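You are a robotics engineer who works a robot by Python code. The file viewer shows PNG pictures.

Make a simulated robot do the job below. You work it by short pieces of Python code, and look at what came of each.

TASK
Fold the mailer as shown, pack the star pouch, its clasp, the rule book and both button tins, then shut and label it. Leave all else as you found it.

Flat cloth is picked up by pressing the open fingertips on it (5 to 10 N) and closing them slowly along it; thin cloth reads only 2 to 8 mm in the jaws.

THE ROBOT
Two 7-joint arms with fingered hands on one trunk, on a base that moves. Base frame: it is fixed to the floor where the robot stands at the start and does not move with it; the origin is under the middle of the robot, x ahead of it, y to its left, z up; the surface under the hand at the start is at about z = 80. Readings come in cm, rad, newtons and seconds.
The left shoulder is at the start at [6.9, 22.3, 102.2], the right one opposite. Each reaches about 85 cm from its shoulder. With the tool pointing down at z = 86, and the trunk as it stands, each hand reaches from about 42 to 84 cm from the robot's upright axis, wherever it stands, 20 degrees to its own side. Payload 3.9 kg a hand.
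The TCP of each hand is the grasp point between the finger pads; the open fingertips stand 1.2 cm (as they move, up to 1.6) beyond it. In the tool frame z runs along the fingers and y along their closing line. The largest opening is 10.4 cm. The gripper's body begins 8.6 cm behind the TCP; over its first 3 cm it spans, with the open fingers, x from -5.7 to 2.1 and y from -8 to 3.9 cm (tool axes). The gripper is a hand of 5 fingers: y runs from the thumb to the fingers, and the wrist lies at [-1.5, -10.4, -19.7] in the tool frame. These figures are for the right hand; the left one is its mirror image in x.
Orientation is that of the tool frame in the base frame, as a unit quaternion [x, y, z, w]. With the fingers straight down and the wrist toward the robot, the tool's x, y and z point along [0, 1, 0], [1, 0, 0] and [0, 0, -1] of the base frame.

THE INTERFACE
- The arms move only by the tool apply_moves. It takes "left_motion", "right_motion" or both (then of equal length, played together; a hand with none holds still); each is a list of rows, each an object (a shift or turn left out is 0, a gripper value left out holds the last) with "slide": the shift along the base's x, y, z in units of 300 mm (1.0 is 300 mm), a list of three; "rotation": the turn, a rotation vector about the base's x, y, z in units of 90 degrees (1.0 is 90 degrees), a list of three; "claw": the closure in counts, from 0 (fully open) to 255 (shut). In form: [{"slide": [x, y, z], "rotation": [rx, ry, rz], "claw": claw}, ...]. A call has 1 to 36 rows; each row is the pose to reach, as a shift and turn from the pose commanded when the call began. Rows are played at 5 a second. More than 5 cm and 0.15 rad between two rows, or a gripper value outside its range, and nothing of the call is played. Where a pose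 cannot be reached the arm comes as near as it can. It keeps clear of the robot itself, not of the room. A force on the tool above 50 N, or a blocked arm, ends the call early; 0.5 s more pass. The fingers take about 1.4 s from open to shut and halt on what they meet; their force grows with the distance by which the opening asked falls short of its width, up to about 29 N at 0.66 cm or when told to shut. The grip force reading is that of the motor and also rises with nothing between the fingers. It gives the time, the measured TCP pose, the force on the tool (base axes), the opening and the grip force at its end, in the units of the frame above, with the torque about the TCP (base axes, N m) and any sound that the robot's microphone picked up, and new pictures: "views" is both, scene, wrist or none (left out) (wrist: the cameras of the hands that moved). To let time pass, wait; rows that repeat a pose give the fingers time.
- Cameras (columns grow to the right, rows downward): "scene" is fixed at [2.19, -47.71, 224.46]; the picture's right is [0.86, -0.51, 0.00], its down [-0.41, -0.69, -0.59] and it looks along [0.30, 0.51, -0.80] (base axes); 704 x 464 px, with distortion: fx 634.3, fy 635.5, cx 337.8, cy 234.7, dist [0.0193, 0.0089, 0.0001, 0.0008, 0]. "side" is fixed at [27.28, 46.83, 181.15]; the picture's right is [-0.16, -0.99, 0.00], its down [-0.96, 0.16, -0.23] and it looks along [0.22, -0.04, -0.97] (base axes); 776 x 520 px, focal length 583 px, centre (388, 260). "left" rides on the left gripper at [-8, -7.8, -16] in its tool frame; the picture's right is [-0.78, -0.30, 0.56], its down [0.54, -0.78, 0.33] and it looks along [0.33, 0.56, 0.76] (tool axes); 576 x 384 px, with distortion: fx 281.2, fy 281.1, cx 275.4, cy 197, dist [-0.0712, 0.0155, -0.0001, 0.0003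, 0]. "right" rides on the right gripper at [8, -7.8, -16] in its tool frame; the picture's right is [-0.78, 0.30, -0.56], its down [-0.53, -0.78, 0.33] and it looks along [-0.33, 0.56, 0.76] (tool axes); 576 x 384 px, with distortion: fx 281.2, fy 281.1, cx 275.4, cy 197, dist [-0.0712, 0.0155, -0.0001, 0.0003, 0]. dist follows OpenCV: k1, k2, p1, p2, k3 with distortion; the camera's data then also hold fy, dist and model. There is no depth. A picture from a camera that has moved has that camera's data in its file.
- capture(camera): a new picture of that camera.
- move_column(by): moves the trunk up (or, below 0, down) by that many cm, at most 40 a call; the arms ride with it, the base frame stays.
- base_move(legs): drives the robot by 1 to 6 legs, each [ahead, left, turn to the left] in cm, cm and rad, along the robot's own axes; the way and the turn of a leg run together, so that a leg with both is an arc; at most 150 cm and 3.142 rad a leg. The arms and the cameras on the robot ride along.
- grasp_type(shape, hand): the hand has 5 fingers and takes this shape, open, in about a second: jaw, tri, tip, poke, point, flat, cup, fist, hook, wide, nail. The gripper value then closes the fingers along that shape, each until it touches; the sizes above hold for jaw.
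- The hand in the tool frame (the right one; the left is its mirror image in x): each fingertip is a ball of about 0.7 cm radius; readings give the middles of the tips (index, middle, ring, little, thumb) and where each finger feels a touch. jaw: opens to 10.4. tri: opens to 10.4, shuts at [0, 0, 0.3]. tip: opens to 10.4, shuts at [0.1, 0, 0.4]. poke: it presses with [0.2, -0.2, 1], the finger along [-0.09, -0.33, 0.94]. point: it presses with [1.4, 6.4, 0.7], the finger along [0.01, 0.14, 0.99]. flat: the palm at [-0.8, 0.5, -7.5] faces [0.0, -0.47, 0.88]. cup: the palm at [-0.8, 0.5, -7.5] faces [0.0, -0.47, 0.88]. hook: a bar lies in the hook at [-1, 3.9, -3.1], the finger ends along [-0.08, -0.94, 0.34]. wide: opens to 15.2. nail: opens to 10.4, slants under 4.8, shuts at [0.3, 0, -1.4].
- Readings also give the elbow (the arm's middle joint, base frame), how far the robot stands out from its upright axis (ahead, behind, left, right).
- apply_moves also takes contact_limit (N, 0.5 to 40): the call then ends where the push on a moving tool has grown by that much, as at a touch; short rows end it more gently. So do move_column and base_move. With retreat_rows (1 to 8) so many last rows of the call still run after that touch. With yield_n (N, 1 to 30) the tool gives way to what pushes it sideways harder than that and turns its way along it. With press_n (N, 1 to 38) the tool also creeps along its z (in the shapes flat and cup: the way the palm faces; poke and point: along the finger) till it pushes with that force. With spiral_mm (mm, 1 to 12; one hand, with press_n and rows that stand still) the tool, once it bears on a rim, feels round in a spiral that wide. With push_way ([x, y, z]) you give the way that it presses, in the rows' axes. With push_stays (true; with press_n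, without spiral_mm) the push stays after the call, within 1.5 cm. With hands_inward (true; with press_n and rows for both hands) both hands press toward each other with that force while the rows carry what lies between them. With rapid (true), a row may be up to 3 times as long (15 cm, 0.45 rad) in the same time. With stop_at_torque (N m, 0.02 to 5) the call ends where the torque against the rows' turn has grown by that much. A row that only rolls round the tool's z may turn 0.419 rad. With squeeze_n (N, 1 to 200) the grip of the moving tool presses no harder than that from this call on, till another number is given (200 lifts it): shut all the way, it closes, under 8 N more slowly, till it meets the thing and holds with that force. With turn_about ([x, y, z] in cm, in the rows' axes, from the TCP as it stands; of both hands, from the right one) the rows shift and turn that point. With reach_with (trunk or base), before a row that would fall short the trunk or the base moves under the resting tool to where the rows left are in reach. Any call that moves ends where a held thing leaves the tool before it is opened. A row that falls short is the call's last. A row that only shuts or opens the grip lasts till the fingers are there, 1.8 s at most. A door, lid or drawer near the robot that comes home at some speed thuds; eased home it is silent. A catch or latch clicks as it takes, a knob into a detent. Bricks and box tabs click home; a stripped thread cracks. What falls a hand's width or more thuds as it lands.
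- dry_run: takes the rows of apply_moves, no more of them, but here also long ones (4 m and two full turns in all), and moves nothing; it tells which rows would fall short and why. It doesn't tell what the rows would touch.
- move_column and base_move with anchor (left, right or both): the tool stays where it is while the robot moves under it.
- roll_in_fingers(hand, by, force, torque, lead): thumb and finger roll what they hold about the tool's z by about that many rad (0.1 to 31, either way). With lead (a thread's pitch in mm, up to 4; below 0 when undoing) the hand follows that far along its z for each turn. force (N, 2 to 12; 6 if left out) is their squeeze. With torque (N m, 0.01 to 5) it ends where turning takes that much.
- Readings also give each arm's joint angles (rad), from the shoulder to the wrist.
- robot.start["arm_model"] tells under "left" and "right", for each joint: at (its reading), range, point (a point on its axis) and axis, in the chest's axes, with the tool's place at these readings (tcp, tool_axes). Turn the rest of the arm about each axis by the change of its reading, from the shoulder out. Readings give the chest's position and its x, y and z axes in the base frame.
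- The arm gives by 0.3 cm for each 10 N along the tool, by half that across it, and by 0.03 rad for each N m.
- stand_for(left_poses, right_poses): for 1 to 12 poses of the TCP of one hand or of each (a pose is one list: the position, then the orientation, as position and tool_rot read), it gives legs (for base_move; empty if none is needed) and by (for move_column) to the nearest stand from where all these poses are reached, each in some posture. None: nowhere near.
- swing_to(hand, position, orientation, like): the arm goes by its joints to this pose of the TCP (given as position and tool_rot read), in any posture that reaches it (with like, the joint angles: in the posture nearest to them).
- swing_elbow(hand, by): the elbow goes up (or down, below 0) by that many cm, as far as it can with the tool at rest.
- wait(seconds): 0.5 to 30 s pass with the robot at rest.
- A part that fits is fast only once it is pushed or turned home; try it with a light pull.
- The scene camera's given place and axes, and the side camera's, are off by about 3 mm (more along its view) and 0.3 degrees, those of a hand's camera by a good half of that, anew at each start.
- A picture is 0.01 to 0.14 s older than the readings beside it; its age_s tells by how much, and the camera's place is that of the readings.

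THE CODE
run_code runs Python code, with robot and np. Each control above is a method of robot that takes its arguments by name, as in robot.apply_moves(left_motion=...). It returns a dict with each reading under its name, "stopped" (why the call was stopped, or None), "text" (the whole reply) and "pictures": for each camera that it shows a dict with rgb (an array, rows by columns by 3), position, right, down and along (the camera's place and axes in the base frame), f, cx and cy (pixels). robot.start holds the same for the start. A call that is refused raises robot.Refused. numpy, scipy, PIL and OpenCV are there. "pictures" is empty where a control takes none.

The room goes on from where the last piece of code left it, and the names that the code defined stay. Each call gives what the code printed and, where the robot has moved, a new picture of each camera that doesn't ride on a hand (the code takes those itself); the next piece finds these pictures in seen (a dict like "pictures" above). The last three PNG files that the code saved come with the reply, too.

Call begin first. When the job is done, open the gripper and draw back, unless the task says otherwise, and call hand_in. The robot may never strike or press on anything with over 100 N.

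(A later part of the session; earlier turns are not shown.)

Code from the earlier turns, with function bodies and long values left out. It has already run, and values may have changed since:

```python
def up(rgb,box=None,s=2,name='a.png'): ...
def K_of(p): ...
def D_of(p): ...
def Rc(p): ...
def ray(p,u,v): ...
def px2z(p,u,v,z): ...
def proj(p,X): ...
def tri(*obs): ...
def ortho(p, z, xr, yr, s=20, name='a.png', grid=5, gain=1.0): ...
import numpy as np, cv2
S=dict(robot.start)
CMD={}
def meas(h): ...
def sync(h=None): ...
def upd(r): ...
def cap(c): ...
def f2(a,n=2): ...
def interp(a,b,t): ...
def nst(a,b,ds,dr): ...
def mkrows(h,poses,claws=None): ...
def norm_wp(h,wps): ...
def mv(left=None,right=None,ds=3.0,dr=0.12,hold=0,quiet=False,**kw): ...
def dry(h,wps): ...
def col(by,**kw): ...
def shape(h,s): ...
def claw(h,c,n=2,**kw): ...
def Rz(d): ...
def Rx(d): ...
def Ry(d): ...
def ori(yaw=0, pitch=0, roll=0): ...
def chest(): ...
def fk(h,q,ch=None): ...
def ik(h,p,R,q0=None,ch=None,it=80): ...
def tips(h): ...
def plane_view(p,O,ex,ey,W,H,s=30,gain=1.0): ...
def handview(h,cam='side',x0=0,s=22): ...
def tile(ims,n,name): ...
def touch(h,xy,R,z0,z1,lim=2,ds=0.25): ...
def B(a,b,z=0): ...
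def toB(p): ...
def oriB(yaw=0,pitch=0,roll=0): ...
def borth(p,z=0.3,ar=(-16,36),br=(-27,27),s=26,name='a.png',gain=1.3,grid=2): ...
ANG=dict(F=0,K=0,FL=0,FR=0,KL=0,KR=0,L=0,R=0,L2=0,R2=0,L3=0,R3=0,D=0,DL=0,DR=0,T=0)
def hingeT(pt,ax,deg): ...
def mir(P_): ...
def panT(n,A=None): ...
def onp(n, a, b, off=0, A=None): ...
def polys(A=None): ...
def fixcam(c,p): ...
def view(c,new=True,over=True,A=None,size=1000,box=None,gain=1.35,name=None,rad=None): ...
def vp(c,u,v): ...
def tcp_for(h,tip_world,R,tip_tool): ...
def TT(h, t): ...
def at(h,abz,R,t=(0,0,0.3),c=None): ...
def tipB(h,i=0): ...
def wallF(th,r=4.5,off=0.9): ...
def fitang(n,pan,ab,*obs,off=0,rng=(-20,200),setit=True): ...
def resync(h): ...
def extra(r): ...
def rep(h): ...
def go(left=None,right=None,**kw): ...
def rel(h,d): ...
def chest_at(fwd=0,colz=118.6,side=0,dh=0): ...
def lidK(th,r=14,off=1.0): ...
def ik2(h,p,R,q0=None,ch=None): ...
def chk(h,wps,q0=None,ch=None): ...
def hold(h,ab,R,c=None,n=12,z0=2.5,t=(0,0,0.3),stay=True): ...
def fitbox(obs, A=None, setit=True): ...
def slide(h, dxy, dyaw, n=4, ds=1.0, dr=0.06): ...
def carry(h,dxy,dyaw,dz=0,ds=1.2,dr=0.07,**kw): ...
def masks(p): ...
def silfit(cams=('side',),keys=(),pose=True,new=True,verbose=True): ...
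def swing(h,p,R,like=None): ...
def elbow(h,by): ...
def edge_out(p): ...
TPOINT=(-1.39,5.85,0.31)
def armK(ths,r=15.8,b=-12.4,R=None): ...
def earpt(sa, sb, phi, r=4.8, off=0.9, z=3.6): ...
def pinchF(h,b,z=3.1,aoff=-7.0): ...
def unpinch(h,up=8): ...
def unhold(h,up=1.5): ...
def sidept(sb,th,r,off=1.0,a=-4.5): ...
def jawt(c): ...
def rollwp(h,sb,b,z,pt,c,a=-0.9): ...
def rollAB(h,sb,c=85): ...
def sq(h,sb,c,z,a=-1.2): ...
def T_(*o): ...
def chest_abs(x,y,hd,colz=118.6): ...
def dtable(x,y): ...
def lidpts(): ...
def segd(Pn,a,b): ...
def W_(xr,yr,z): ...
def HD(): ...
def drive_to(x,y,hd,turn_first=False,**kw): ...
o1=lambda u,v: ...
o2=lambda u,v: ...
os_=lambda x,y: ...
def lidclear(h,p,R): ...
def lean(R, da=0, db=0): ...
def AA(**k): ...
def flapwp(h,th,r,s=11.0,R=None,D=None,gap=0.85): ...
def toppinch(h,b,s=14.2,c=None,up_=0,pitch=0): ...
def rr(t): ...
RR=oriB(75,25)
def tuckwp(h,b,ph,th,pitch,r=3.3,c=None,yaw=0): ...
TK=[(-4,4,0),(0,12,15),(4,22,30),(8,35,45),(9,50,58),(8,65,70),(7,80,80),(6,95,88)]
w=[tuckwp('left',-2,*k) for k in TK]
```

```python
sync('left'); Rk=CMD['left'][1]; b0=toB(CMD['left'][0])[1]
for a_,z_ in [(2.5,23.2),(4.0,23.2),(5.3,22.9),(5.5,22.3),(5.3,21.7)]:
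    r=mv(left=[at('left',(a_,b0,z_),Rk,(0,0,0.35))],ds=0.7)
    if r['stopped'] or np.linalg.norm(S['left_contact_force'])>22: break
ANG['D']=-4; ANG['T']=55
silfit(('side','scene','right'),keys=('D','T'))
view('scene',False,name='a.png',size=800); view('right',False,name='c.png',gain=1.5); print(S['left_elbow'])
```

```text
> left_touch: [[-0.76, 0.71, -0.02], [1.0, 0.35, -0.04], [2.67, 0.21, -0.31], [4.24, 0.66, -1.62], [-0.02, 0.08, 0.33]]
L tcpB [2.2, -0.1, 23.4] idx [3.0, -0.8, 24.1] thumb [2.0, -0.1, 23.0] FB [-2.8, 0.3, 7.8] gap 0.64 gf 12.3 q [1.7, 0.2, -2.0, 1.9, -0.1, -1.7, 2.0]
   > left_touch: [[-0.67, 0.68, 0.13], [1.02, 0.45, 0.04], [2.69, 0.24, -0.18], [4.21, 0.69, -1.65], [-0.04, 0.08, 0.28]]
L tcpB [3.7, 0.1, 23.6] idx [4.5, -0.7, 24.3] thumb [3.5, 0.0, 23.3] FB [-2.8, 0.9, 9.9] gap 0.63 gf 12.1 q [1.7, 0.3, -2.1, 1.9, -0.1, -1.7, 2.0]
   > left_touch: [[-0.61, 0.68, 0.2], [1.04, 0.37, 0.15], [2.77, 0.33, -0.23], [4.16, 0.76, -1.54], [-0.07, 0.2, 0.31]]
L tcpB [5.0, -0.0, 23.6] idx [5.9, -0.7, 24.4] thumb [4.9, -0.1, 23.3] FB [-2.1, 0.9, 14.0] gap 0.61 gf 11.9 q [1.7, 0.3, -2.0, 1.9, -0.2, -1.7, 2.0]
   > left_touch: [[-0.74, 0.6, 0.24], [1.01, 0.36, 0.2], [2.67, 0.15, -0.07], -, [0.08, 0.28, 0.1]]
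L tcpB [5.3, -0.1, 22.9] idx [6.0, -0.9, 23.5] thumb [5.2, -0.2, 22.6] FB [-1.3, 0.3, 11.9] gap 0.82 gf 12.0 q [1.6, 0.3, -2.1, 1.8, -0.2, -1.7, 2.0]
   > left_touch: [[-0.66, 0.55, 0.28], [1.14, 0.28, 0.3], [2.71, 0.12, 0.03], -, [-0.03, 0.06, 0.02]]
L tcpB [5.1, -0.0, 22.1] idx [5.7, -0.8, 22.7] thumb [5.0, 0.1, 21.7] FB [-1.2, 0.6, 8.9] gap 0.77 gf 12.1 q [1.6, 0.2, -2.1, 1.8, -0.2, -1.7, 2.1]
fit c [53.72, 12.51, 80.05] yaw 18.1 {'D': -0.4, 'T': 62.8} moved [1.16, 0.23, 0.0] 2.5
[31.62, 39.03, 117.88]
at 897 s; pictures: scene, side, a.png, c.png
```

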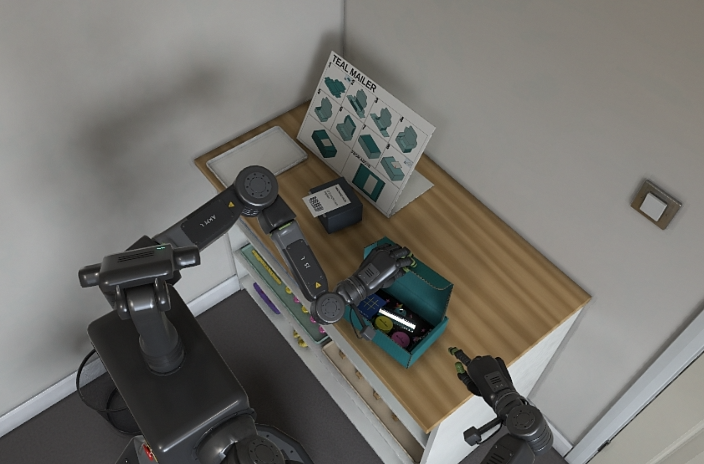

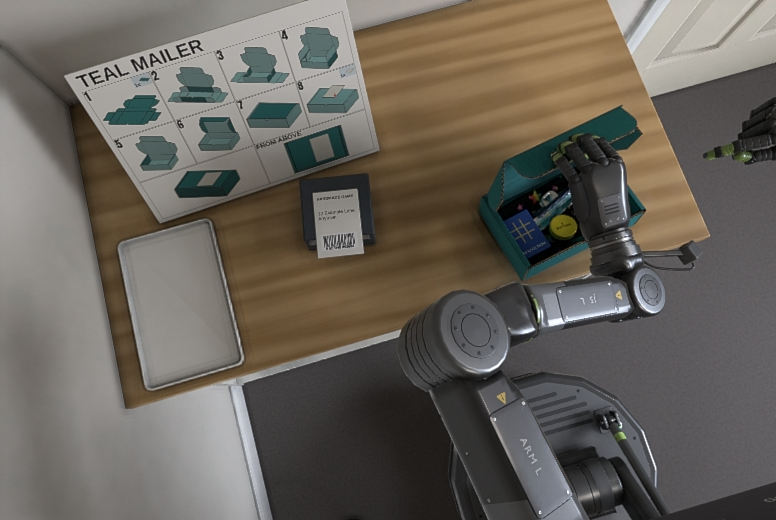

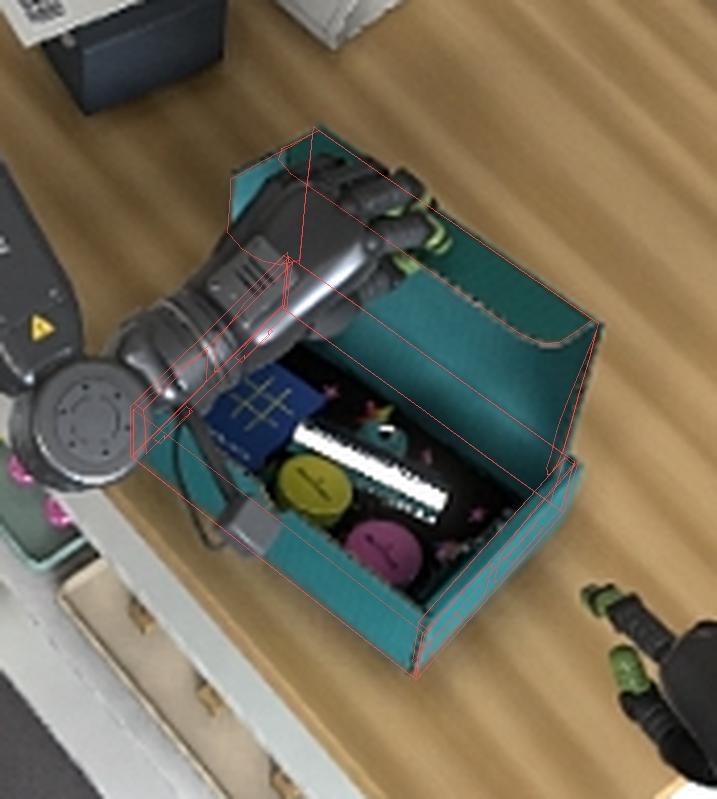

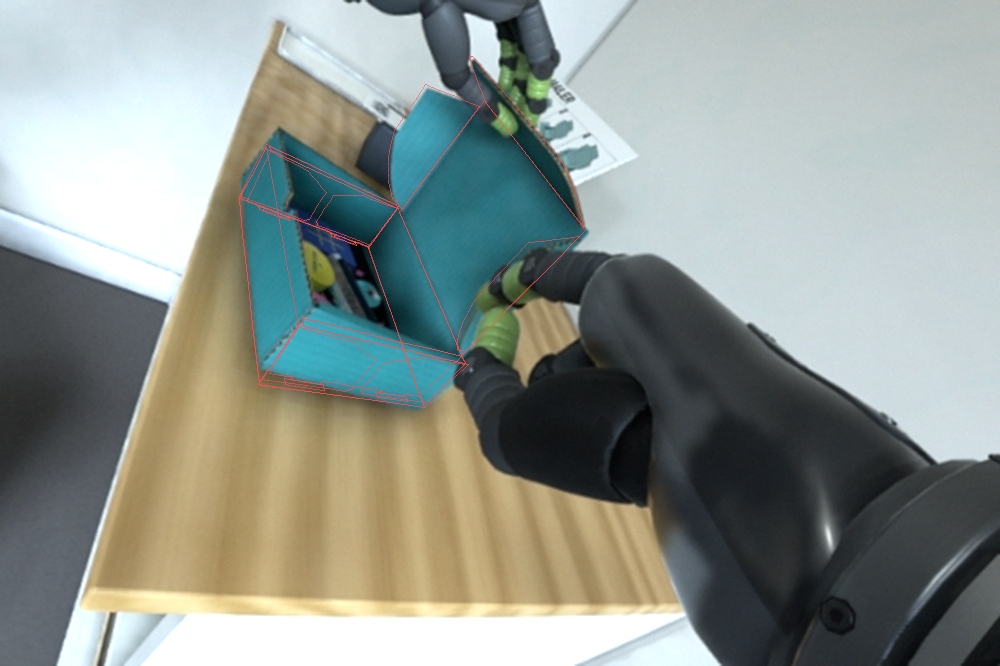

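```python
T_(vp('right',310,305),vp('scene',422,612)); T_(vp('right',280,128),vp('scene',138,398))
T_(vp('right',258,374),vp('scene',416,668))
pl,Rl=meas('left'); print('left cam',f2(toB(pl+Rl.apply([-8,-7.8,-16])),1),'wrist',f2(toB(pl+Rl.apply([1.5,-10.4,-19.7])),1))
RR2=oriB(90,35)
w=at('right',(-4.5,-10.9,9),RR2,TPOINT); print('right cam',f2(toB(w[0]+RR2.apply([8,-7.8,-16])),1),'wrist',f2(toB(w[0]+RR2.apply([-1.5,-10.4,-19.7])),1))
q=chk('right',w)
```

```text
[-7.1, -10.5, 7.8] [0.08953152289728529, 0.08953152289729208]
[-7.5, 10.4, 8.7] [0.18583641695577024, 0.185836416955781]
[-7.5, -10.9, 1.1] [0.3061249960958872, 0.30612499609587546]
left cam [-15.1, -4.4, 23.8] wrist [-17.6, 5.8, 23.5]
right cam [-11.1, -31.4, 14.5] wrist [-1.6, -35.7, 16.1]
r [-3.1, -15.9, 5.9] err 0.0 0.0 q [1.1, 0.3, -0.9, 0.3, 2.1, -1.8, -1.9] elb [34.0, -21.0, 105.0] wr [-2.0, -36.0, 16.0]
at 897 s; pictures: none, as the robot has not moved
```

```python
RR2=oriB(60,22)
go(right=[at('right',(-4,-17,13),RR2,TPOINT),at('right',(-4.6,-10.8,11),RR2,TPOINT)],ds=2)
go(right=[at('right',(-4.8,-10.8,8.0),RR2,TPOINT)],ds=0.4,contact_limit=5)
go(right=[at('right',(-5.0,-10.8,6.9),RR2,TPOINT)],ds=0.25,contact_limit=4); rep('left')
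silfit(('side','scene','right'),keys=('D','T'))
view('scene',False,name='a.png',size=800); view('right',False,name='c.png',gain=1.5); rep('left'); rep('right')
```

```text
> left_touch: [[-0.57, 0.4, 0.36], [1.08, 0.36, 0.44], [2.76, 0.13, 0.1], -, [-0.04, 0.1, -0.07]]
R tcpB [-6.0, -16.3, 8.9] idx [-4.3, -10.7, 11.2] thumb [-6.6, -13.8, 12.5] FB [-0.4, -0.1, -0.9] gap 9.61 gf 0.0 q [0.8, 0.9, -0.9, 1.5, 1.9, -1.0, -1.1]
   > left_touch: [[-0.61, 0.44, 0.33], [1.11, 0.32, 0.44], [2.73, 0.17, 0.2], -, [-0.01, 0.0, 0.01]]
R tcpB [-6.3, -16.3, 5.9] idx [-4.6, -10.8, 8.2] thumb [-6.9, -13.9, 9.5] FB [-0.7, 0.5, -0.4] gap 9.61 gf 0.0 q [0.8, 0.8, -0.9, 1.5, 2.0, -0.9, -1.1]
   > left_touch: [[-0.59, 0.44, 0.46], [1.11, 0.28, 0.44], [2.66, 0.22, 0.18], -, [0.0, -0.04, 0.01]]
   > right_touch: [[1.32, 5.87, 0.56], -, -, -, -]
R tcpB [-6.6, -16.2, 4.8] idx [-5.0, -10.5, 7.2] thumb [-7.2, -13.8, 8.4] FB [-0.1, -0.7, 0.9] gap 0.0 gf 0.0 q [0.8, 0.8, -0.9, 1.4, 2.0, -0.9, -1.2]
L tcpB [4.0, -0.1, 21.9] idx [4.6, -1.0, 22.4] thumb [3.7, -0.2, 21.5] FB [-1.5, 0.6, 7.1] gap 0.62 gf 12.0 q [1.6, 0.2, -2.1, 1.8, -0.2, -1.7, 2.1]
fit c [53.06, 12.38, 80.05] yaw 17.6 {'D': -3.8, 'T': 73.2} moved [-0.65, -0.13, 0.0] -0.5
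L tcpB [4.7, -0.2, 21.9] idx [5.3, -1.0, 22.4] thumb [4.4, -0.3, 21.5] FB [-1.5, 0.6, 7.1] gap 0.62 gf 12.0 q [1.6, 0.2, -2.1, 1.8, -0.2, -1.7, 2.1]
R tcpB [-5.8, -16.4, 4.8] idx [-4.2, -10.6, 7.2] thumb [-6.4, -13.9, 8.4] FB [-0.1, -0.7, 0.9] gap 0.0 gf 0.0 q [0.8, 0.8, -0.9, 1.4, 2.0, -0.9, -1.2]
at 903 s; pictures: scene, side, a.png, c.png
```

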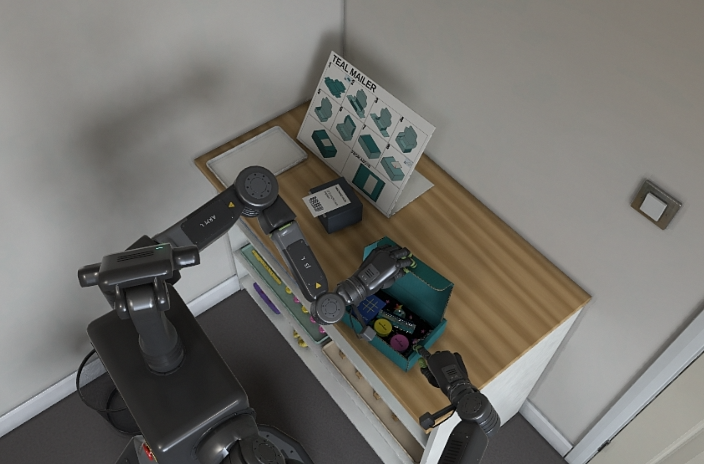

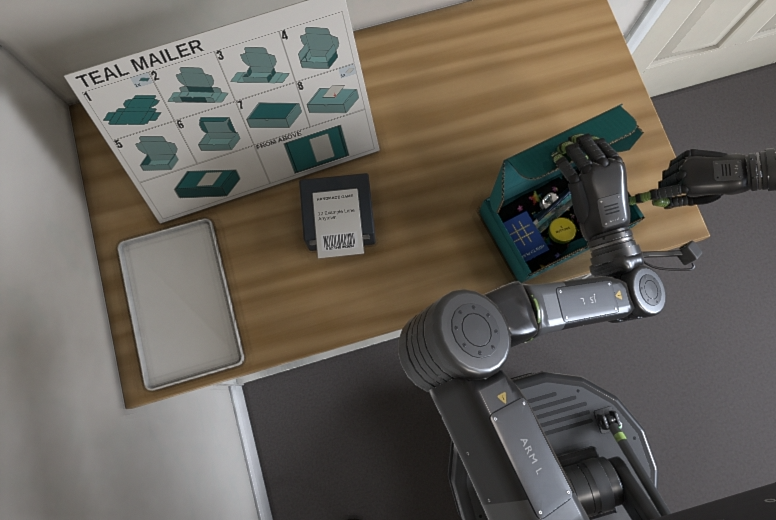

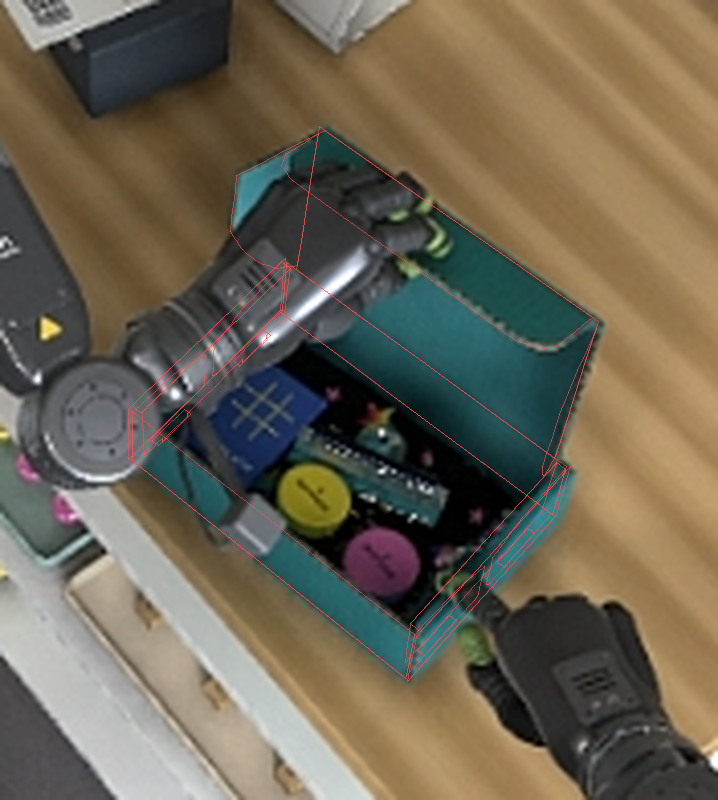

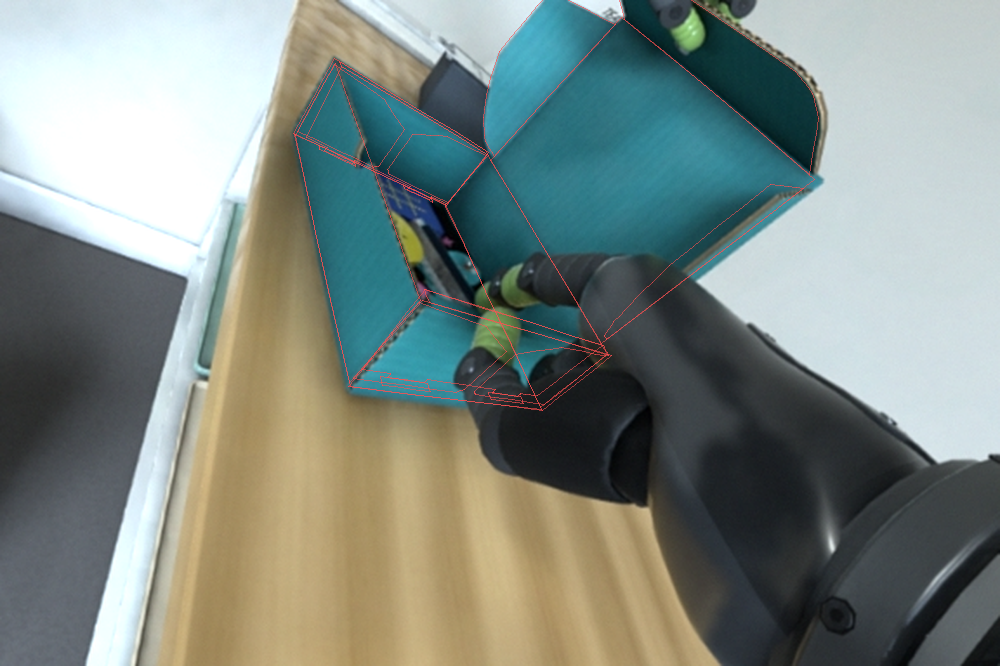

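```python
mv(right=[rel('right',(0,-0.1,-0.3))],quiet=True); rep('right')
Rk=CMD['left'][1]; print(f2(toB(CMD['left'][0]+Rk.apply([0,0,0.35]))))
for a_,z_,dp in [(4.7,21.0,7),(4.5,20.5,14),(4.4,20.1,20)]:
    r=mv(left=[at('left',(a_,-0.2,z_),lean(Rk,-dp,0),(0,0,0.35))],ds=0.7,dr=0.08)
    if r['stopped'] or np.linalg.norm(S['left_contact_force'])>22: break
ANG['T']=92
silfit(('side','scene','right'),keys=('D','T'))
view('scene',False,name='a.png',size=800); view('right',False,name='c.png',gain=1.5); rep('left'); rep('right')
```

```text
R tcpB [-5.7, -16.5, 4.6] idx [-4.1, -10.7, 7.0] thumb [-6.3, -14.1, 8.2] FB [-1.0, 0.5, 0.8] gap 0.0 gf 0.1 q [0.8, 0.8, -0.9, 1.4, 2.0, -0.9, -1.2]
[4.78, -0.17, 21.7]
   > left_touch: [[-0.6, 0.43, 0.43], [1.11, 0.38, 0.41], [2.74, 0.24, 0.23], -, [0.04, -0.02, -0.02]]
   > right_touch: [[1.25, 5.99, 0.42], -, -, -, -]
L tcpB [4.5, -0.2, 21.3] idx [5.0, -1.1, 21.9] thumb [4.3, -0.4, 20.8] FB [-0.8, 0.1, 7.6] gap 0.62 gf 11.9 q [1.6, 0.2, -2.1, 1.8, -0.3, -1.7, 2.1]
   > left_touch: [[-0.54, 0.55, 0.39], [1.13, 0.4, 0.42], [2.65, 0.2, 0.22], -, [0.06, -0.07, -0.05]]
   > right_touch: [[1.21, 5.93, 0.4], -, -, -, -]
L tcpB [4.3, -0.2, 20.6] idx [4.8, -1.0, 21.3] thumb [4.2, -0.3, 20.1] FB [-1.0, -0.2, 6.3] gap 0.62 gf 12.2 q [1.5, 0.2, -2.1, 1.7, -0.5, -1.8, 2.1]
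   > left_touch: [[-0.65, 0.52, 0.43], [1.09, 0.36, 0.48], [2.65, 0.28, 0.32], -, [-0.13, 0.0, 0.02]]
   > right_touch: [[1.35, 5.91, 0.34], -, -, -, -]
L tcpB [4.0, -0.2, 20.1] idx [4.4, -1.1, 20.9] thumb [3.9, -0.3, 19.7] FB [-1.0, -1.5, 7.7] gap 0.59 gf 11.7 q [1.4, 0.2, -2.1, 1.7, -0.6, -1.8, 2.0]
fit c [53.2, 12.31, 80.05] yaw 17.6 {'D': -2.8, 'T': 98.1} moved [0.13, -0.07, 0.0] -0.1
L tcpB [3.9, -0.1, 20.1] idx [4.3, -0.9, 20.9] thumb [3.8, -0.2, 19.7] FB [-1.0, -1.5, 7.7] gap 0.59 gf 11.7 q [1.4, 0.2, -2.1, 1.7, -0.6, -1.8, 2.0]
R tcpB [-5.8, -16.4, 4.6] idx [-4.0, -10.7, 7.0] thumb [-6.4, -14.0, 8.2] FB [0.6, 0.5, 2.1] gap 9.61 gf 0.1 q [0.8, 0.8, -0.9, 1.4, 2.0, -0.9, -1.2]
at 906 s; pictures: scene, side, a.png, c.png
```

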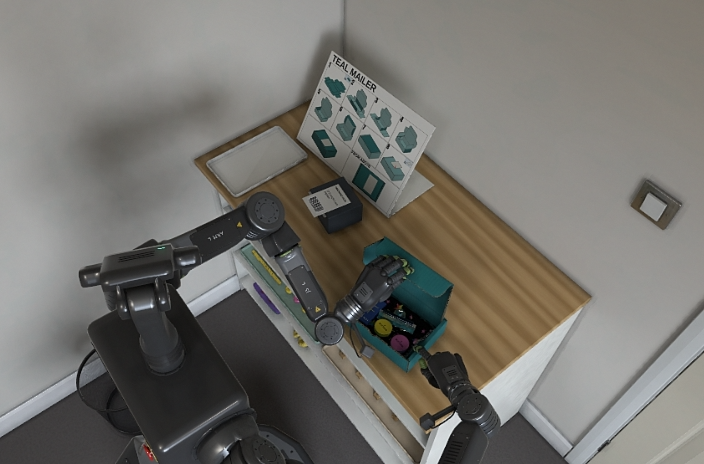

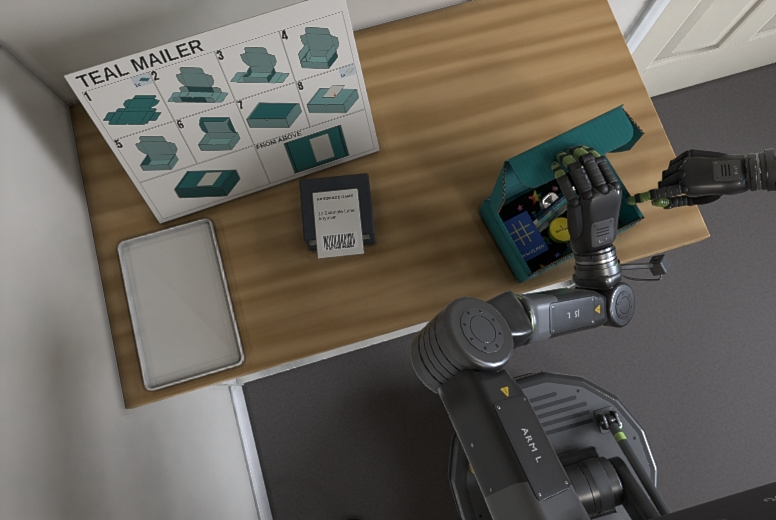

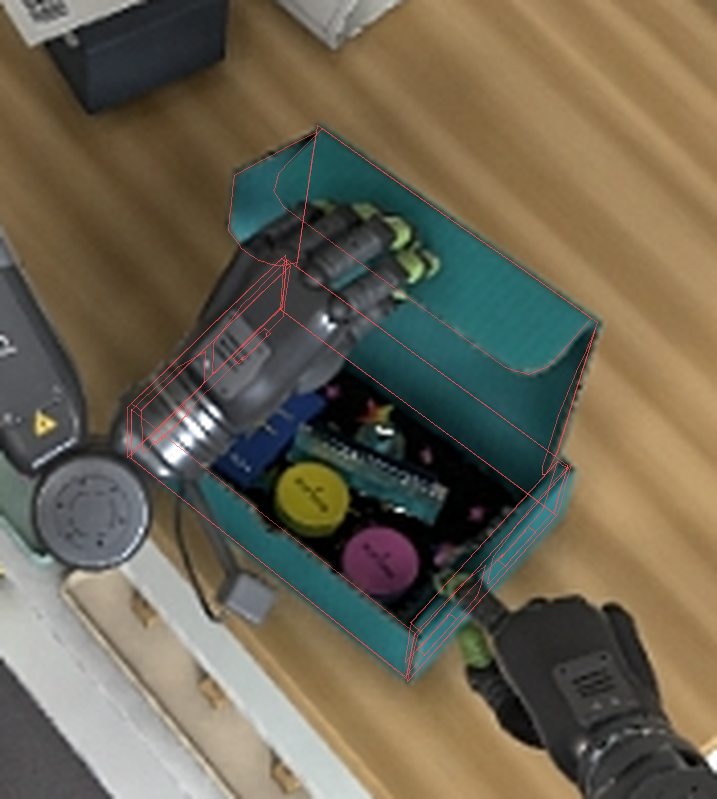

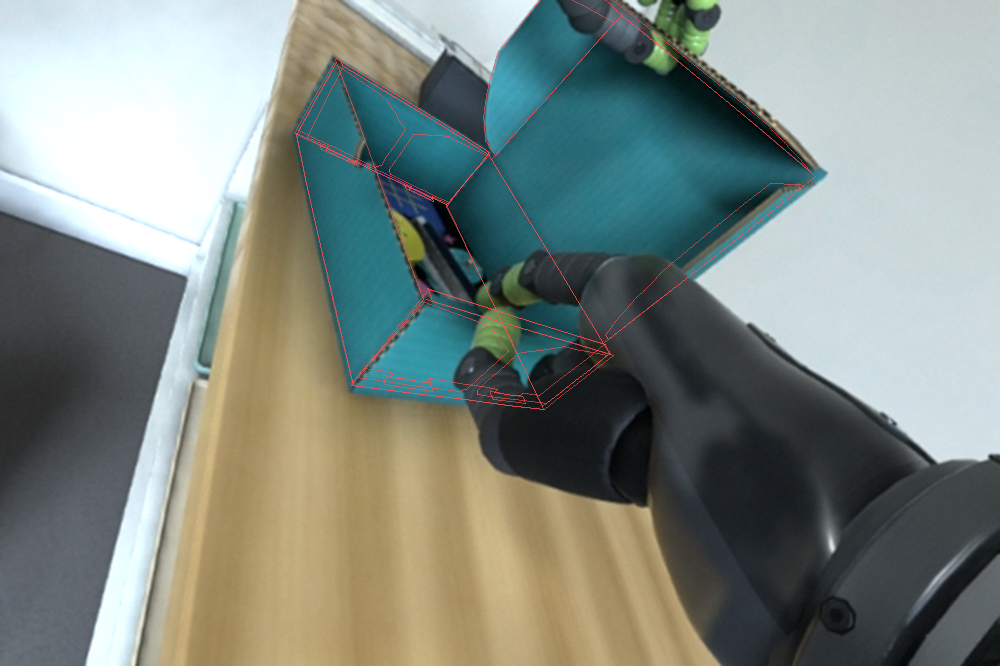

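```python
for a_,z_,dp in [(4.4,21.0,12),(4.7,21.8,5),(5.1,22.5,0)]:
    r=mv(left=[at('left',(a_,-0.2,z_),lean(Rk,-dp,0),(0,0,0.35))],ds=0.7,dr=0.08,quiet=True)
rep('left')
mv(left=[(None,None,c) for c in (235,215,190,170,160,160)])
go(left=[(CMD['left'][0]+CMD['left'][1].apply([0,0,-6]),None)],ds=1.0)
go(right=[rel('right',(0,-1,3))],ds=1.0,quiet=True)
go(left=[(B(-6,14,24),oriB(-30,40)),(B(-3,22,20),oriB(-65,25))],right=[(B(-4,-21,14),oriB(65,25)),(B(-2,-24,17),oriB(70,25))])
ANG['T']=62
silfit(('side','scene','left','right'),keys=('D','T','DL','DR'))
view('side',False,name='a.png',size=800); view('left',False,name='b.png',gain=1.5); view('right',False,name='c.png',gain=1.5)
```

```text
L tcpB [5.1, -0.1, 22.3] idx [5.6, -0.9, 22.9] thumb [4.9, -0.1, 21.7] FB [-0.7, -1.6, 2.5] gap 0.68 gf 12.3 q [1.5, 0.3, -1.9, 1.8, -0.3, -1.6, 1.9]
   > left_mean force: [-0.21, -0.35, 0.34]
   > right_mean force: [-0.03, 0.79, 2.54]
   > right_touch: [[1.31, 5.85, 0.41], -, -, -, -]
L tcpB [5.1, -0.1, 22.2] idx [6.7, -1.0, 24.3] thumb [3.9, 0.1, 19.7] FB [0.7, 0.7, 0.2] gap 3.83 gf 0.0 q [1.5, 0.3, -1.9, 1.8, -0.3, -1.6, 1.9]
   > right_touch: [[1.29, 5.89, 0.43], -, -, -, -]
L tcpB [-0.3, 0.9, 25.7] idx [1.2, 0.0, 27.7] thumb [-1.6, 1.2, 23.2] FB [-0.5, 0.3, 0.7] gap 3.83 gf 0.0 q [1.5, 0.3, -1.8, 2.0, -0.2, -1.8, 1.8]
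L tcpB [-3.0, 22.0, 20.1] idx [-2.5, 19.4, 20.9] thumb [-4.0, 24.2, 18.6] FB [0.1, -0.4, 1.6] gap 3.81 gf 0.1 q [0.7, 1.2, -0.7, 2.0, 1.7, -0.7, -0.4]
R tcpB [-1.9, -24.1, 16.7] idx [-1.2, -18.4, 19.3] thumb [-2.9, -22.0, 20.4] FB [0.2, 0.5, -0.4] gap 0.03 gf 0.1 q [1.1, 0.7, -0.8, 1.0, 2.1, -1.4, -1.3]
fit c [53.22, 12.31, 80.05] yaw 17.8 {'D': -1.0, 'T': 65.9, 'DL': 66.9, 'DR': 71.5} moved [0.03, -0.0, 0.0] 0.2
at 921 s; pictures: scene, side, a.png, b.png, c.png
```

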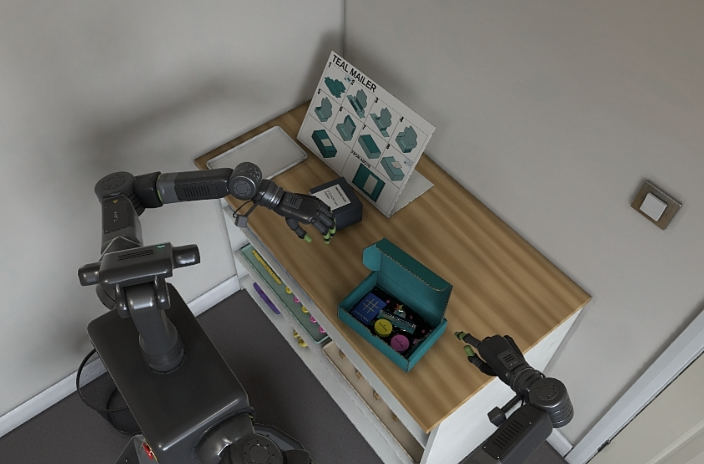

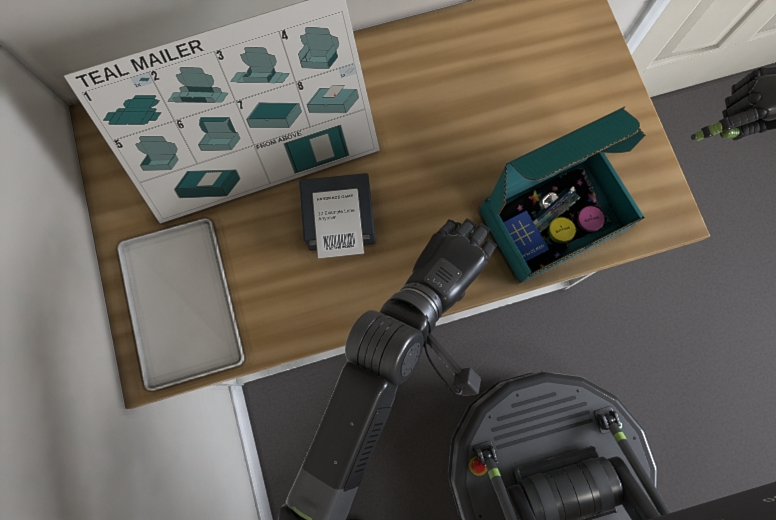

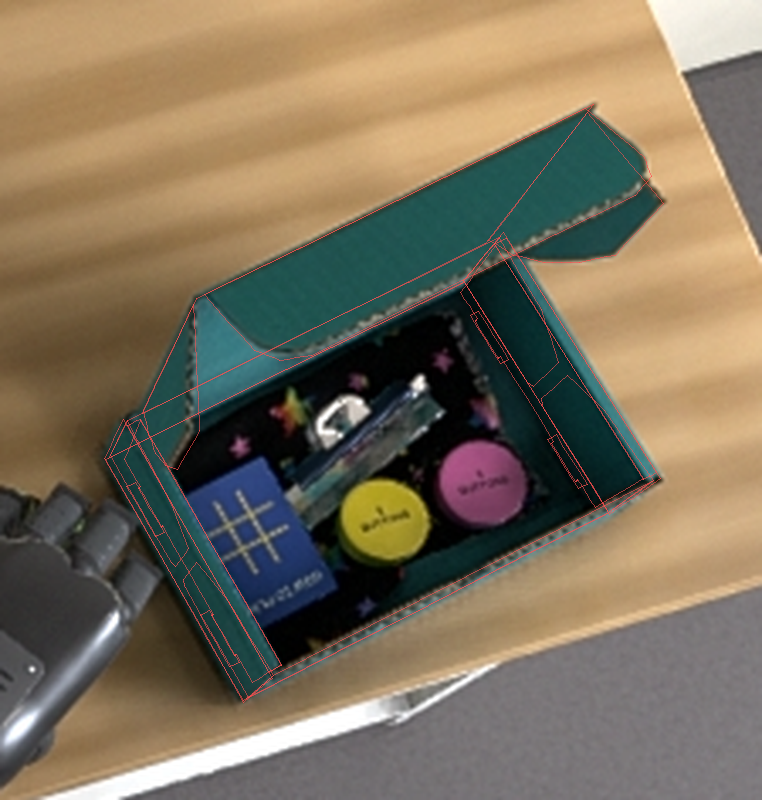

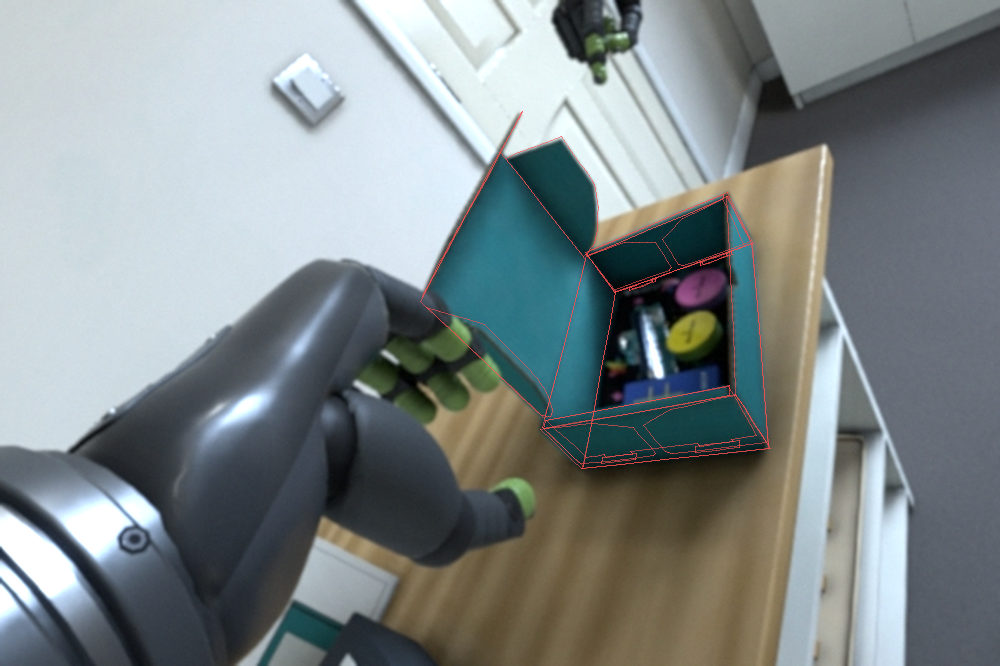

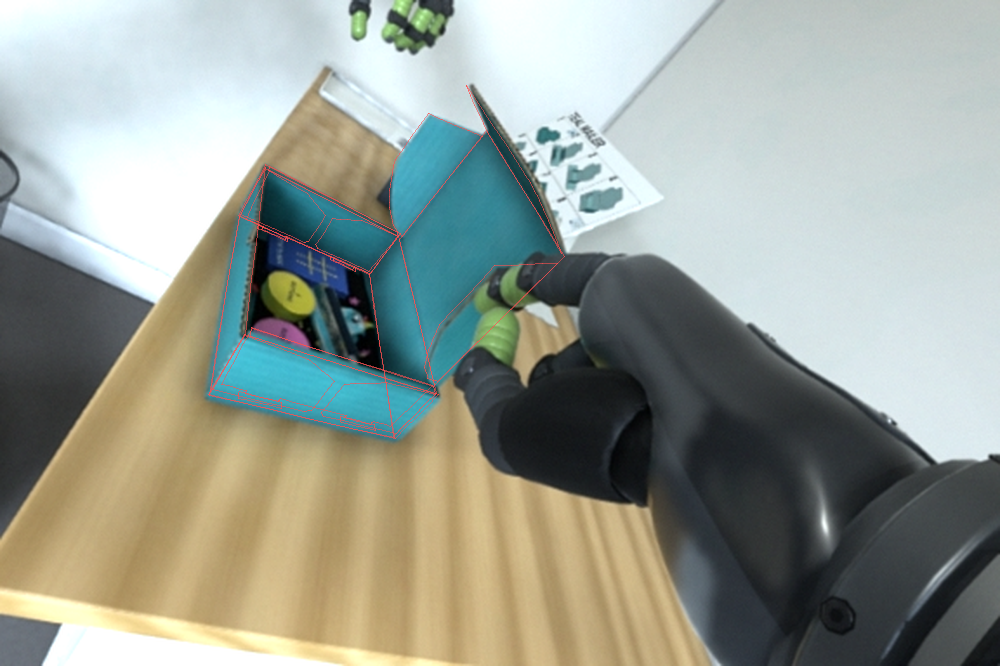

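```python
shape('left','point')
drive_to(5,-2.5,0.31)
print(S['left_fingertips'][0],S['right_fingertips'][0])
TP=np.array([-1.4,6.3,0.15])
def fw(h,th,ph,r=3.9,s=10.3,gap=0.9,out=0):
    sb=1 if h=='left' else -1; n='DL' if h=='left' else 'DR'
    X=onp(n,13.45+s,sb*(10.15+r),-gap,AA(**{n:th,'D':ph}))+[0,sb*out,0]
    return at(h,X,oriB(-75*sb,30),TP)
for h in ('left','right'): q=chk(h,[fw(h,60,0,out=3),fw(h,97,0),fw(h,97,30),fw(h,97,58)])
go(left=[fw('left',60,-1,out=4)],right=[fw('right',60,-1,out=4)])
go(left=[fw('left',60,-1,r=4.1)],right=[fw('right',62,-1,r=4.1)],ds=1.0)
go(left=[fw('left',t,-1,r=4.1-(t-65)/32*0.3) for t in (68,76,84,91,97)],right=[fw('right',t,-1,r=4.1-(t-65)/32*0.3) for t in (70,77,84,91,97)],hold=1)
ANG['DL']=ANG['DR']=97
silfit(('side','scene','left','right'),keys=('D',))
view('side',False,name='a.png',size=800); view('left',False,name='b.png',gain=1.5); view('right',False,name='c.png',gain=1.5); rep('left');rep('right')
```

```text
base [4.96, -2.91, 0.304]
[-1.38, 6.29, 0.0] [1.38, 6.12, 0.04]
l [4.3, 21.6, 13.6] err 0.0 0.0 q [0.9, 0.8, -0.7, 1.2, 2.1, -1.2, -1.3] elb [12.0, 45.0, 103.0] wr [1.0, 40.0, 25.0]
l [3.3, 16.3, 13.6] err 0.0 0.0 q [0.9, 0.7, -0.7, 1.4, 2.0, -1.1, -1.2] elb [12.0, 45.0, 102.0] wr [-0.0, 35.0, 25.0]
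l [-1.3, 16.3, 10.2] err 0.0 0.0 q [0.7, 0.8, -0.7, 1.5, 2.0, -1.0, -1.2] elb [8.0, 46.0, 101.0] wr [-5.0, 35.0, 22.0]
l [-3.6, 16.3, 5.4] err 0.0 0.0 q [0.6, 0.8, -0.7, 1.5, 2.0, -1.0, -1.3] elb [6.0, 45.0, 99.0] wr [-7.0, 35.0, 17.0]
r [4.3, -21.6, 13.6] err 0.0 0.0 q [0.9, 0.8, -0.8, 1.2, 2.1, -1.2, -1.3] elb [39.0, -39.0, 104.0] wr [1.0, -40.0, 25.0]
r [3.3, -16.3, 13.6] err 0.0 0.0 q [0.9, 0.8, -0.8, 1.4, 2.1, -1.1, -1.2] elb [39.0, -38.0, 103.0] wr [-0.0, -35.0, 25.0]
r [-1.3, -16.3, 10.2] err 0.0 0.0 q [0.7, 0.9, -0.8, 1.5, 2.1, -1.0, -1.2] elb [36.0, -42.0, 102.0] wr [-5.0, -35.0, 22.0]
r [-3.6, -16.3, 5.4] err 0.0 0.0 q [0.6, 0.9, -0.8, 1.5, 2.1, -0.9, -1.3] elb [34.0, -42.0, 100.0] wr [-7.0, -35.0, 17.0]
L tcpB [4.6, 22.7, 13.7] idx [4.7, 17.1, 16.8] thumb [3.2, 20.9, 17.5] FB [-0.7, 0.2, 0.6] gap 0.0 gf 0.0 q [0.9, 0.8, -0.6, 1.2, 2.0, -1.2, -1.3]
R tcpB [4.5, -22.3, 13.6] idx [4.5, -16.8, 16.6] thumb [3.2, -20.5, 17.4] FB [-0.4, -0.9, 0.0] gap 0.03 gf 0.0 q [0.9, 0.8, -0.7, 1.2, 2.1, -1.2, -1.3]
L tcpB [4.3, 18.8, 13.6] idx [4.4, 13.2, 16.8] thumb [2.9, 17.0, 17.5] FB [0.7, -0.4, -0.1] gap 0.0 gf 0.0 q [0.9, 0.7, -0.6, 1.3, 2.0, -1.2, -1.2]
R tcpB [4.3, -18.9, 13.7] idx [4.4, -13.4, 16.7] thumb [3.0, -17.2, 17.5] FB [-1.2, 0.8, 0.0] gap 0.03 gf 0.1 q [0.9, 0.8, -0.8, 1.3, 2.1, -1.1, -1.2]
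   > left_touch: [[-1.84, 6.69, 0.62], -, -, -, -]
   > right_touch: [[1.71, 6.57, 0.6], -, -, -, -]
L tcpB [3.7, 16.5, 13.6] idx [3.7, 10.9, 16.7] thumb [2.3, 14.7, 17.5] FB [0.2, 2.6, -0.5] gap 9.6 gf 0.1 q [0.8, 0.7, -0.7, 1.4, 2.0, -1.1, -1.2]
R tcpB [3.6, -16.2, 13.7] idx [3.6, -10.7, 16.7] thumb [2.2, -14.5, 17.5] FB [0.0, -1.9, -1.0] gap 9.61 gf 0.0 q [0.9, 0.8, -0.8, 1.4, 2.1, -1.1, -1.2]
fit c [53.31, 12.32, 80.05] yaw 17.5 {'D': 0.5} moved [0.08, 0.01, 0.0] -0.3
L tcpB [3.5, 16.5, 13.6] idx [3.6, 11.0, 16.7] thumb [2.1, 14.7, 17.5] FB [0.2, 2.6, -0.5] gap 9.6 gf 0.1 q [0.8, 0.7, -0.7, 1.4, 2.0, -1.1, -1.2]
R tcpB [3.6, -16.2, 13.7] idx [3.6, -10.7, 16.7] thumb [2.2, -14.5, 17.5] FB [0.0, -1.9, -1.0] gap 9.61 gf 0.0 q [0.9, 0.8, -0.8, 1.4, 2.1, -1.1, -1.2]
at 931 s; pictures: scene, side, a.png, b.png, c.png
```

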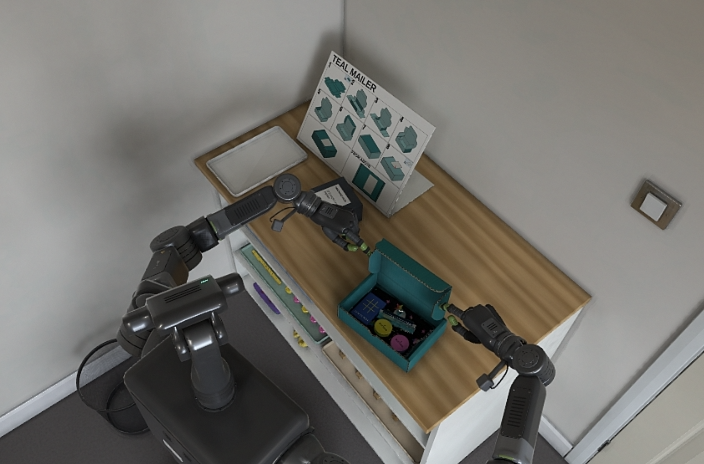

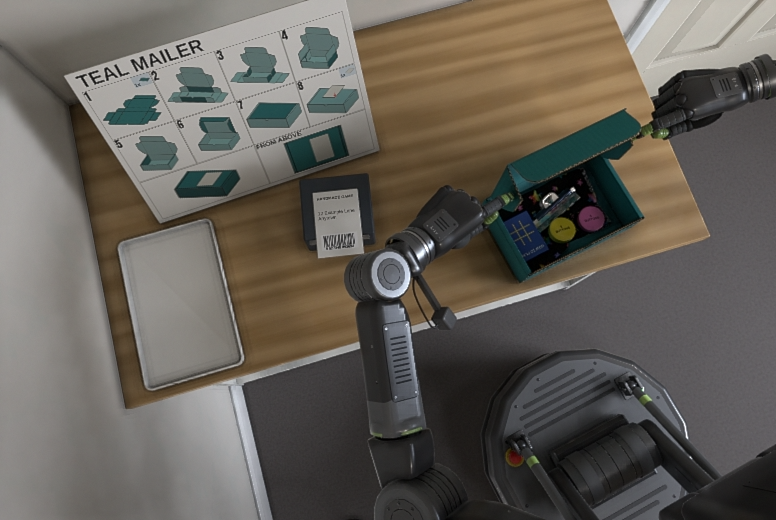

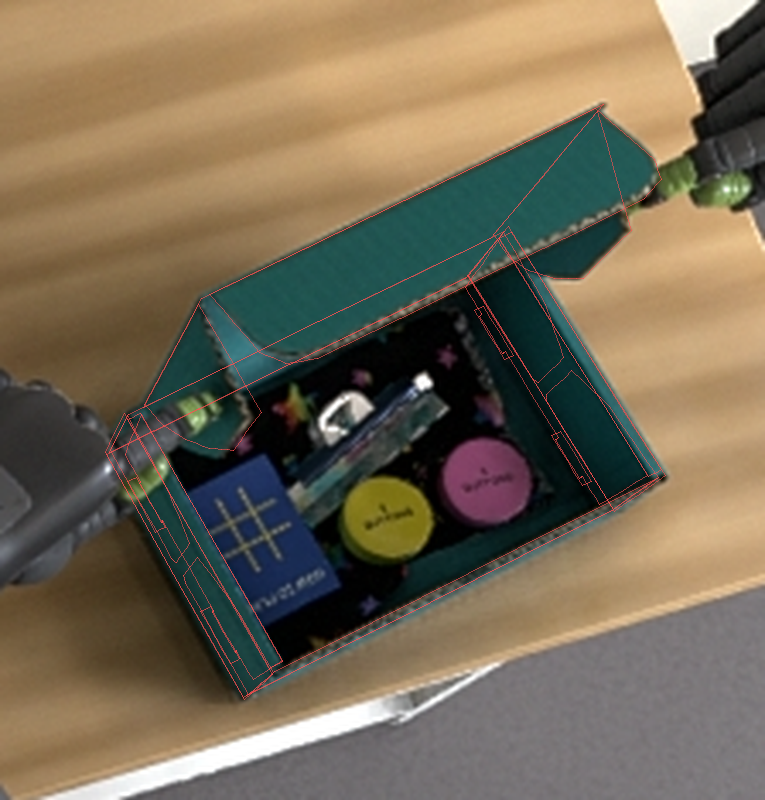

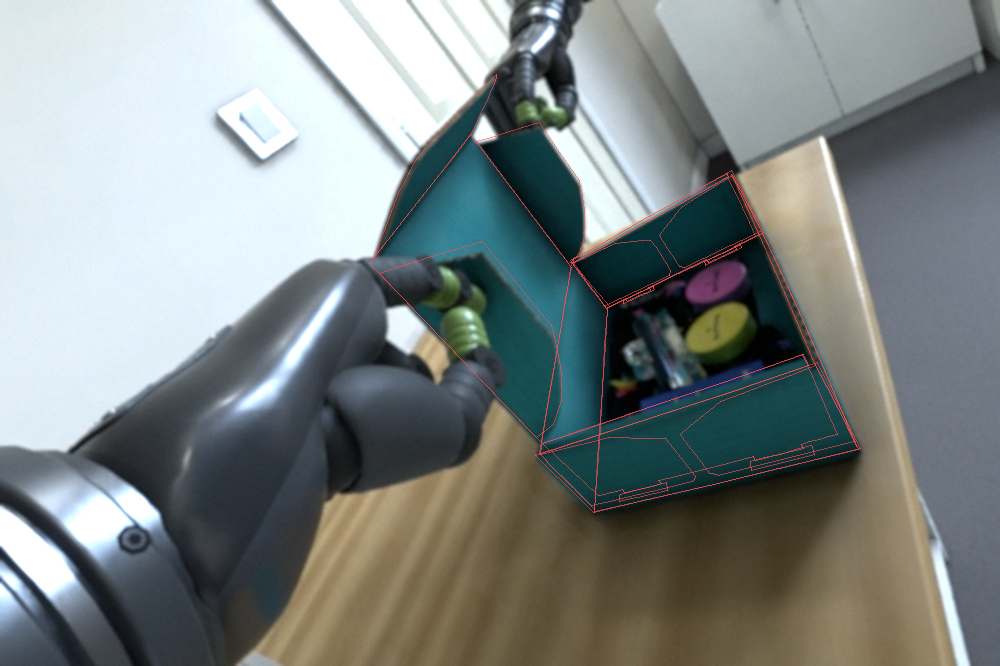

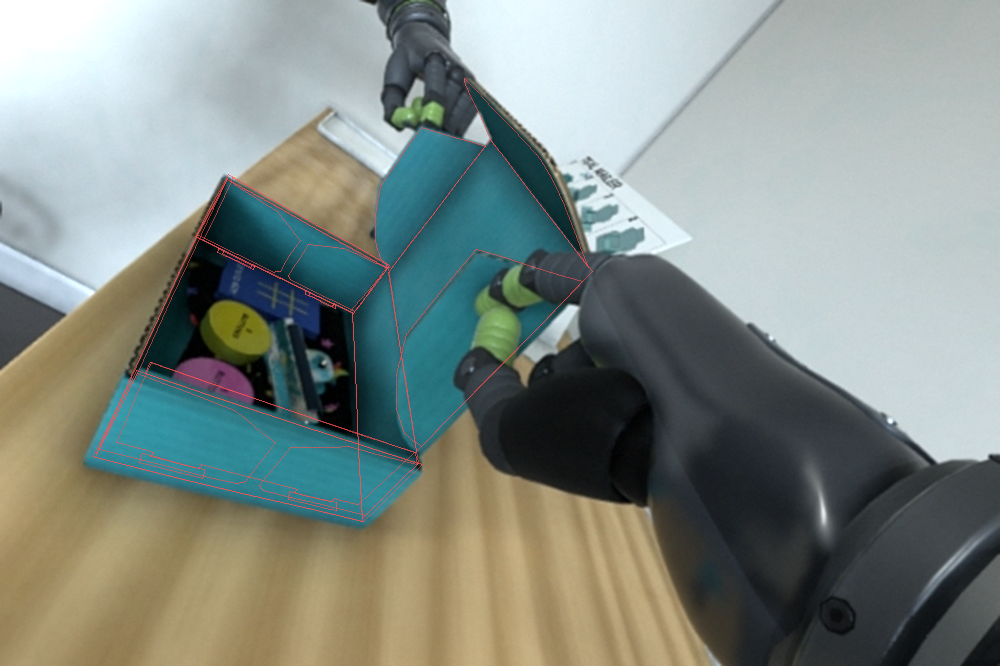

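```python
mv(left=[rel('left',(0,-0.5,0))],right=[rel('right',(0,0.2,0))],hold=1)
def tipcmd(h): return toB(CMD[h][0]+CMD[h][1].apply(TT(h,TP)))
def arc(h,dphi,n):
    X=tipcmd(h); H_=np.array([7.35,0,6.25]); out=[]
    for d in np.linspace(0,dphi,n+1)[1:]:
        out.append(at(h,H_+Ry(-d).apply(X-H_),CMD[h][1],TP))
    return out
mv(left=arc('left',18,6),right=arc('right',18,6))
mv(left=arc('left',18,6),right=arc('right',18,6),hold=1)
ANG['DL']=ANG['DR']=98; ANG['D']=33
silfit(('side','scene','left','right'),keys=('D',))
view('side',False,name='a.png',size=800); view('left',False,name='b.png',gain=1.5); view('right',False,name='c.png',gain=1.5); rep('left');rep('right')
```

```text
> left_touch: [[-1.33, 6.82, 0.52], -, -, -, -]
   > right_touch: [[1.12, 6.89, 0.56], -, -, -, -]
L tcpB [3.5, 16.1, 13.8] idx [3.7, 10.5, 16.9] thumb [2.1, 14.2, 17.6] FB [0.6, 1.4, -1.3] gap 9.6 gf 0.0 q [0.8, 0.7, -0.7, 1.4, 2.0, -1.1, -1.1]
R tcpB [3.5, -15.9, 13.8] idx [3.5, -10.4, 16.9] thumb [2.2, -14.2, 17.6] FB [0.7, -1.8, -0.7] gap 0.0 gf 0.0 q [0.9, 0.8, -0.8, 1.4, 2.1, -1.1, -1.2]
L tcpB [0.5, 15.9, 11.9] idx [0.6, 10.3, 15.1] thumb [-0.9, 14.1, 15.8] FB [-0.1, 0.6, 0.3] gap 0.0 gf 0.1 q [0.7, 0.8, -0.7, 1.5, 2.0, -1.0, -1.1]
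R tcpB [0.6, -15.9, 12.0] idx [0.6, -10.3, 15.1] thumb [-0.8, -14.2, 15.8] FB [-0.4, 0.5, -0.2] gap 0.0 gf 0.0 q [0.8, 0.8, -0.8, 1.5, 2.1, -1.0, -1.2]
L tcpB [-2.0, 15.8, 9.4] idx [-1.8, 10.2, 12.6] thumb [-3.4, 14.0, 13.3] FB [0.1, 0.1, -0.8] gap 9.61 gf 0.0 q [0.6, 0.8, -0.6, 1.6, 2.0, -1.0, -1.2]
R tcpB [-1.9, -15.8, 9.4] idx [-1.7, -10.2, 12.6] thumb [-3.3, -14.1, 13.2] FB [-0.6, -0.5, -0.1] gap 9.6 gf 0.2 q [0.7, 0.9, -0.8, 1.6, 2.1, -0.9, -1.2]
fit c [53.08, 12.29, 80.05] yaw 17.6 {'D': 2.8} moved [-0.23, -0.03, 0.0] 0.1
L tcpB [-1.7, 15.8, 9.4] idx [-1.6, 10.1, 12.6] thumb [-3.1, 14.0, 13.3] FB [0.1, 0.1, -0.8] gap 9.61 gf 0.0 q [0.6, 0.8, -0.6, 1.6, 2.0, -1.0, -1.2]
R tcpB [-1.7, -15.9, 9.4] idx [-1.5, -10.2, 12.6] thumb [-3.1, -14.2, 13.2] FB [-0.6, -0.5, -0.1] gap 9.6 gf 0.2 q [0.7, 0.9, -0.8, 1.6, 2.1, -0.9, -1.2]
at 935 s; pictures: scene, side, a.png, b.png, c.png
```

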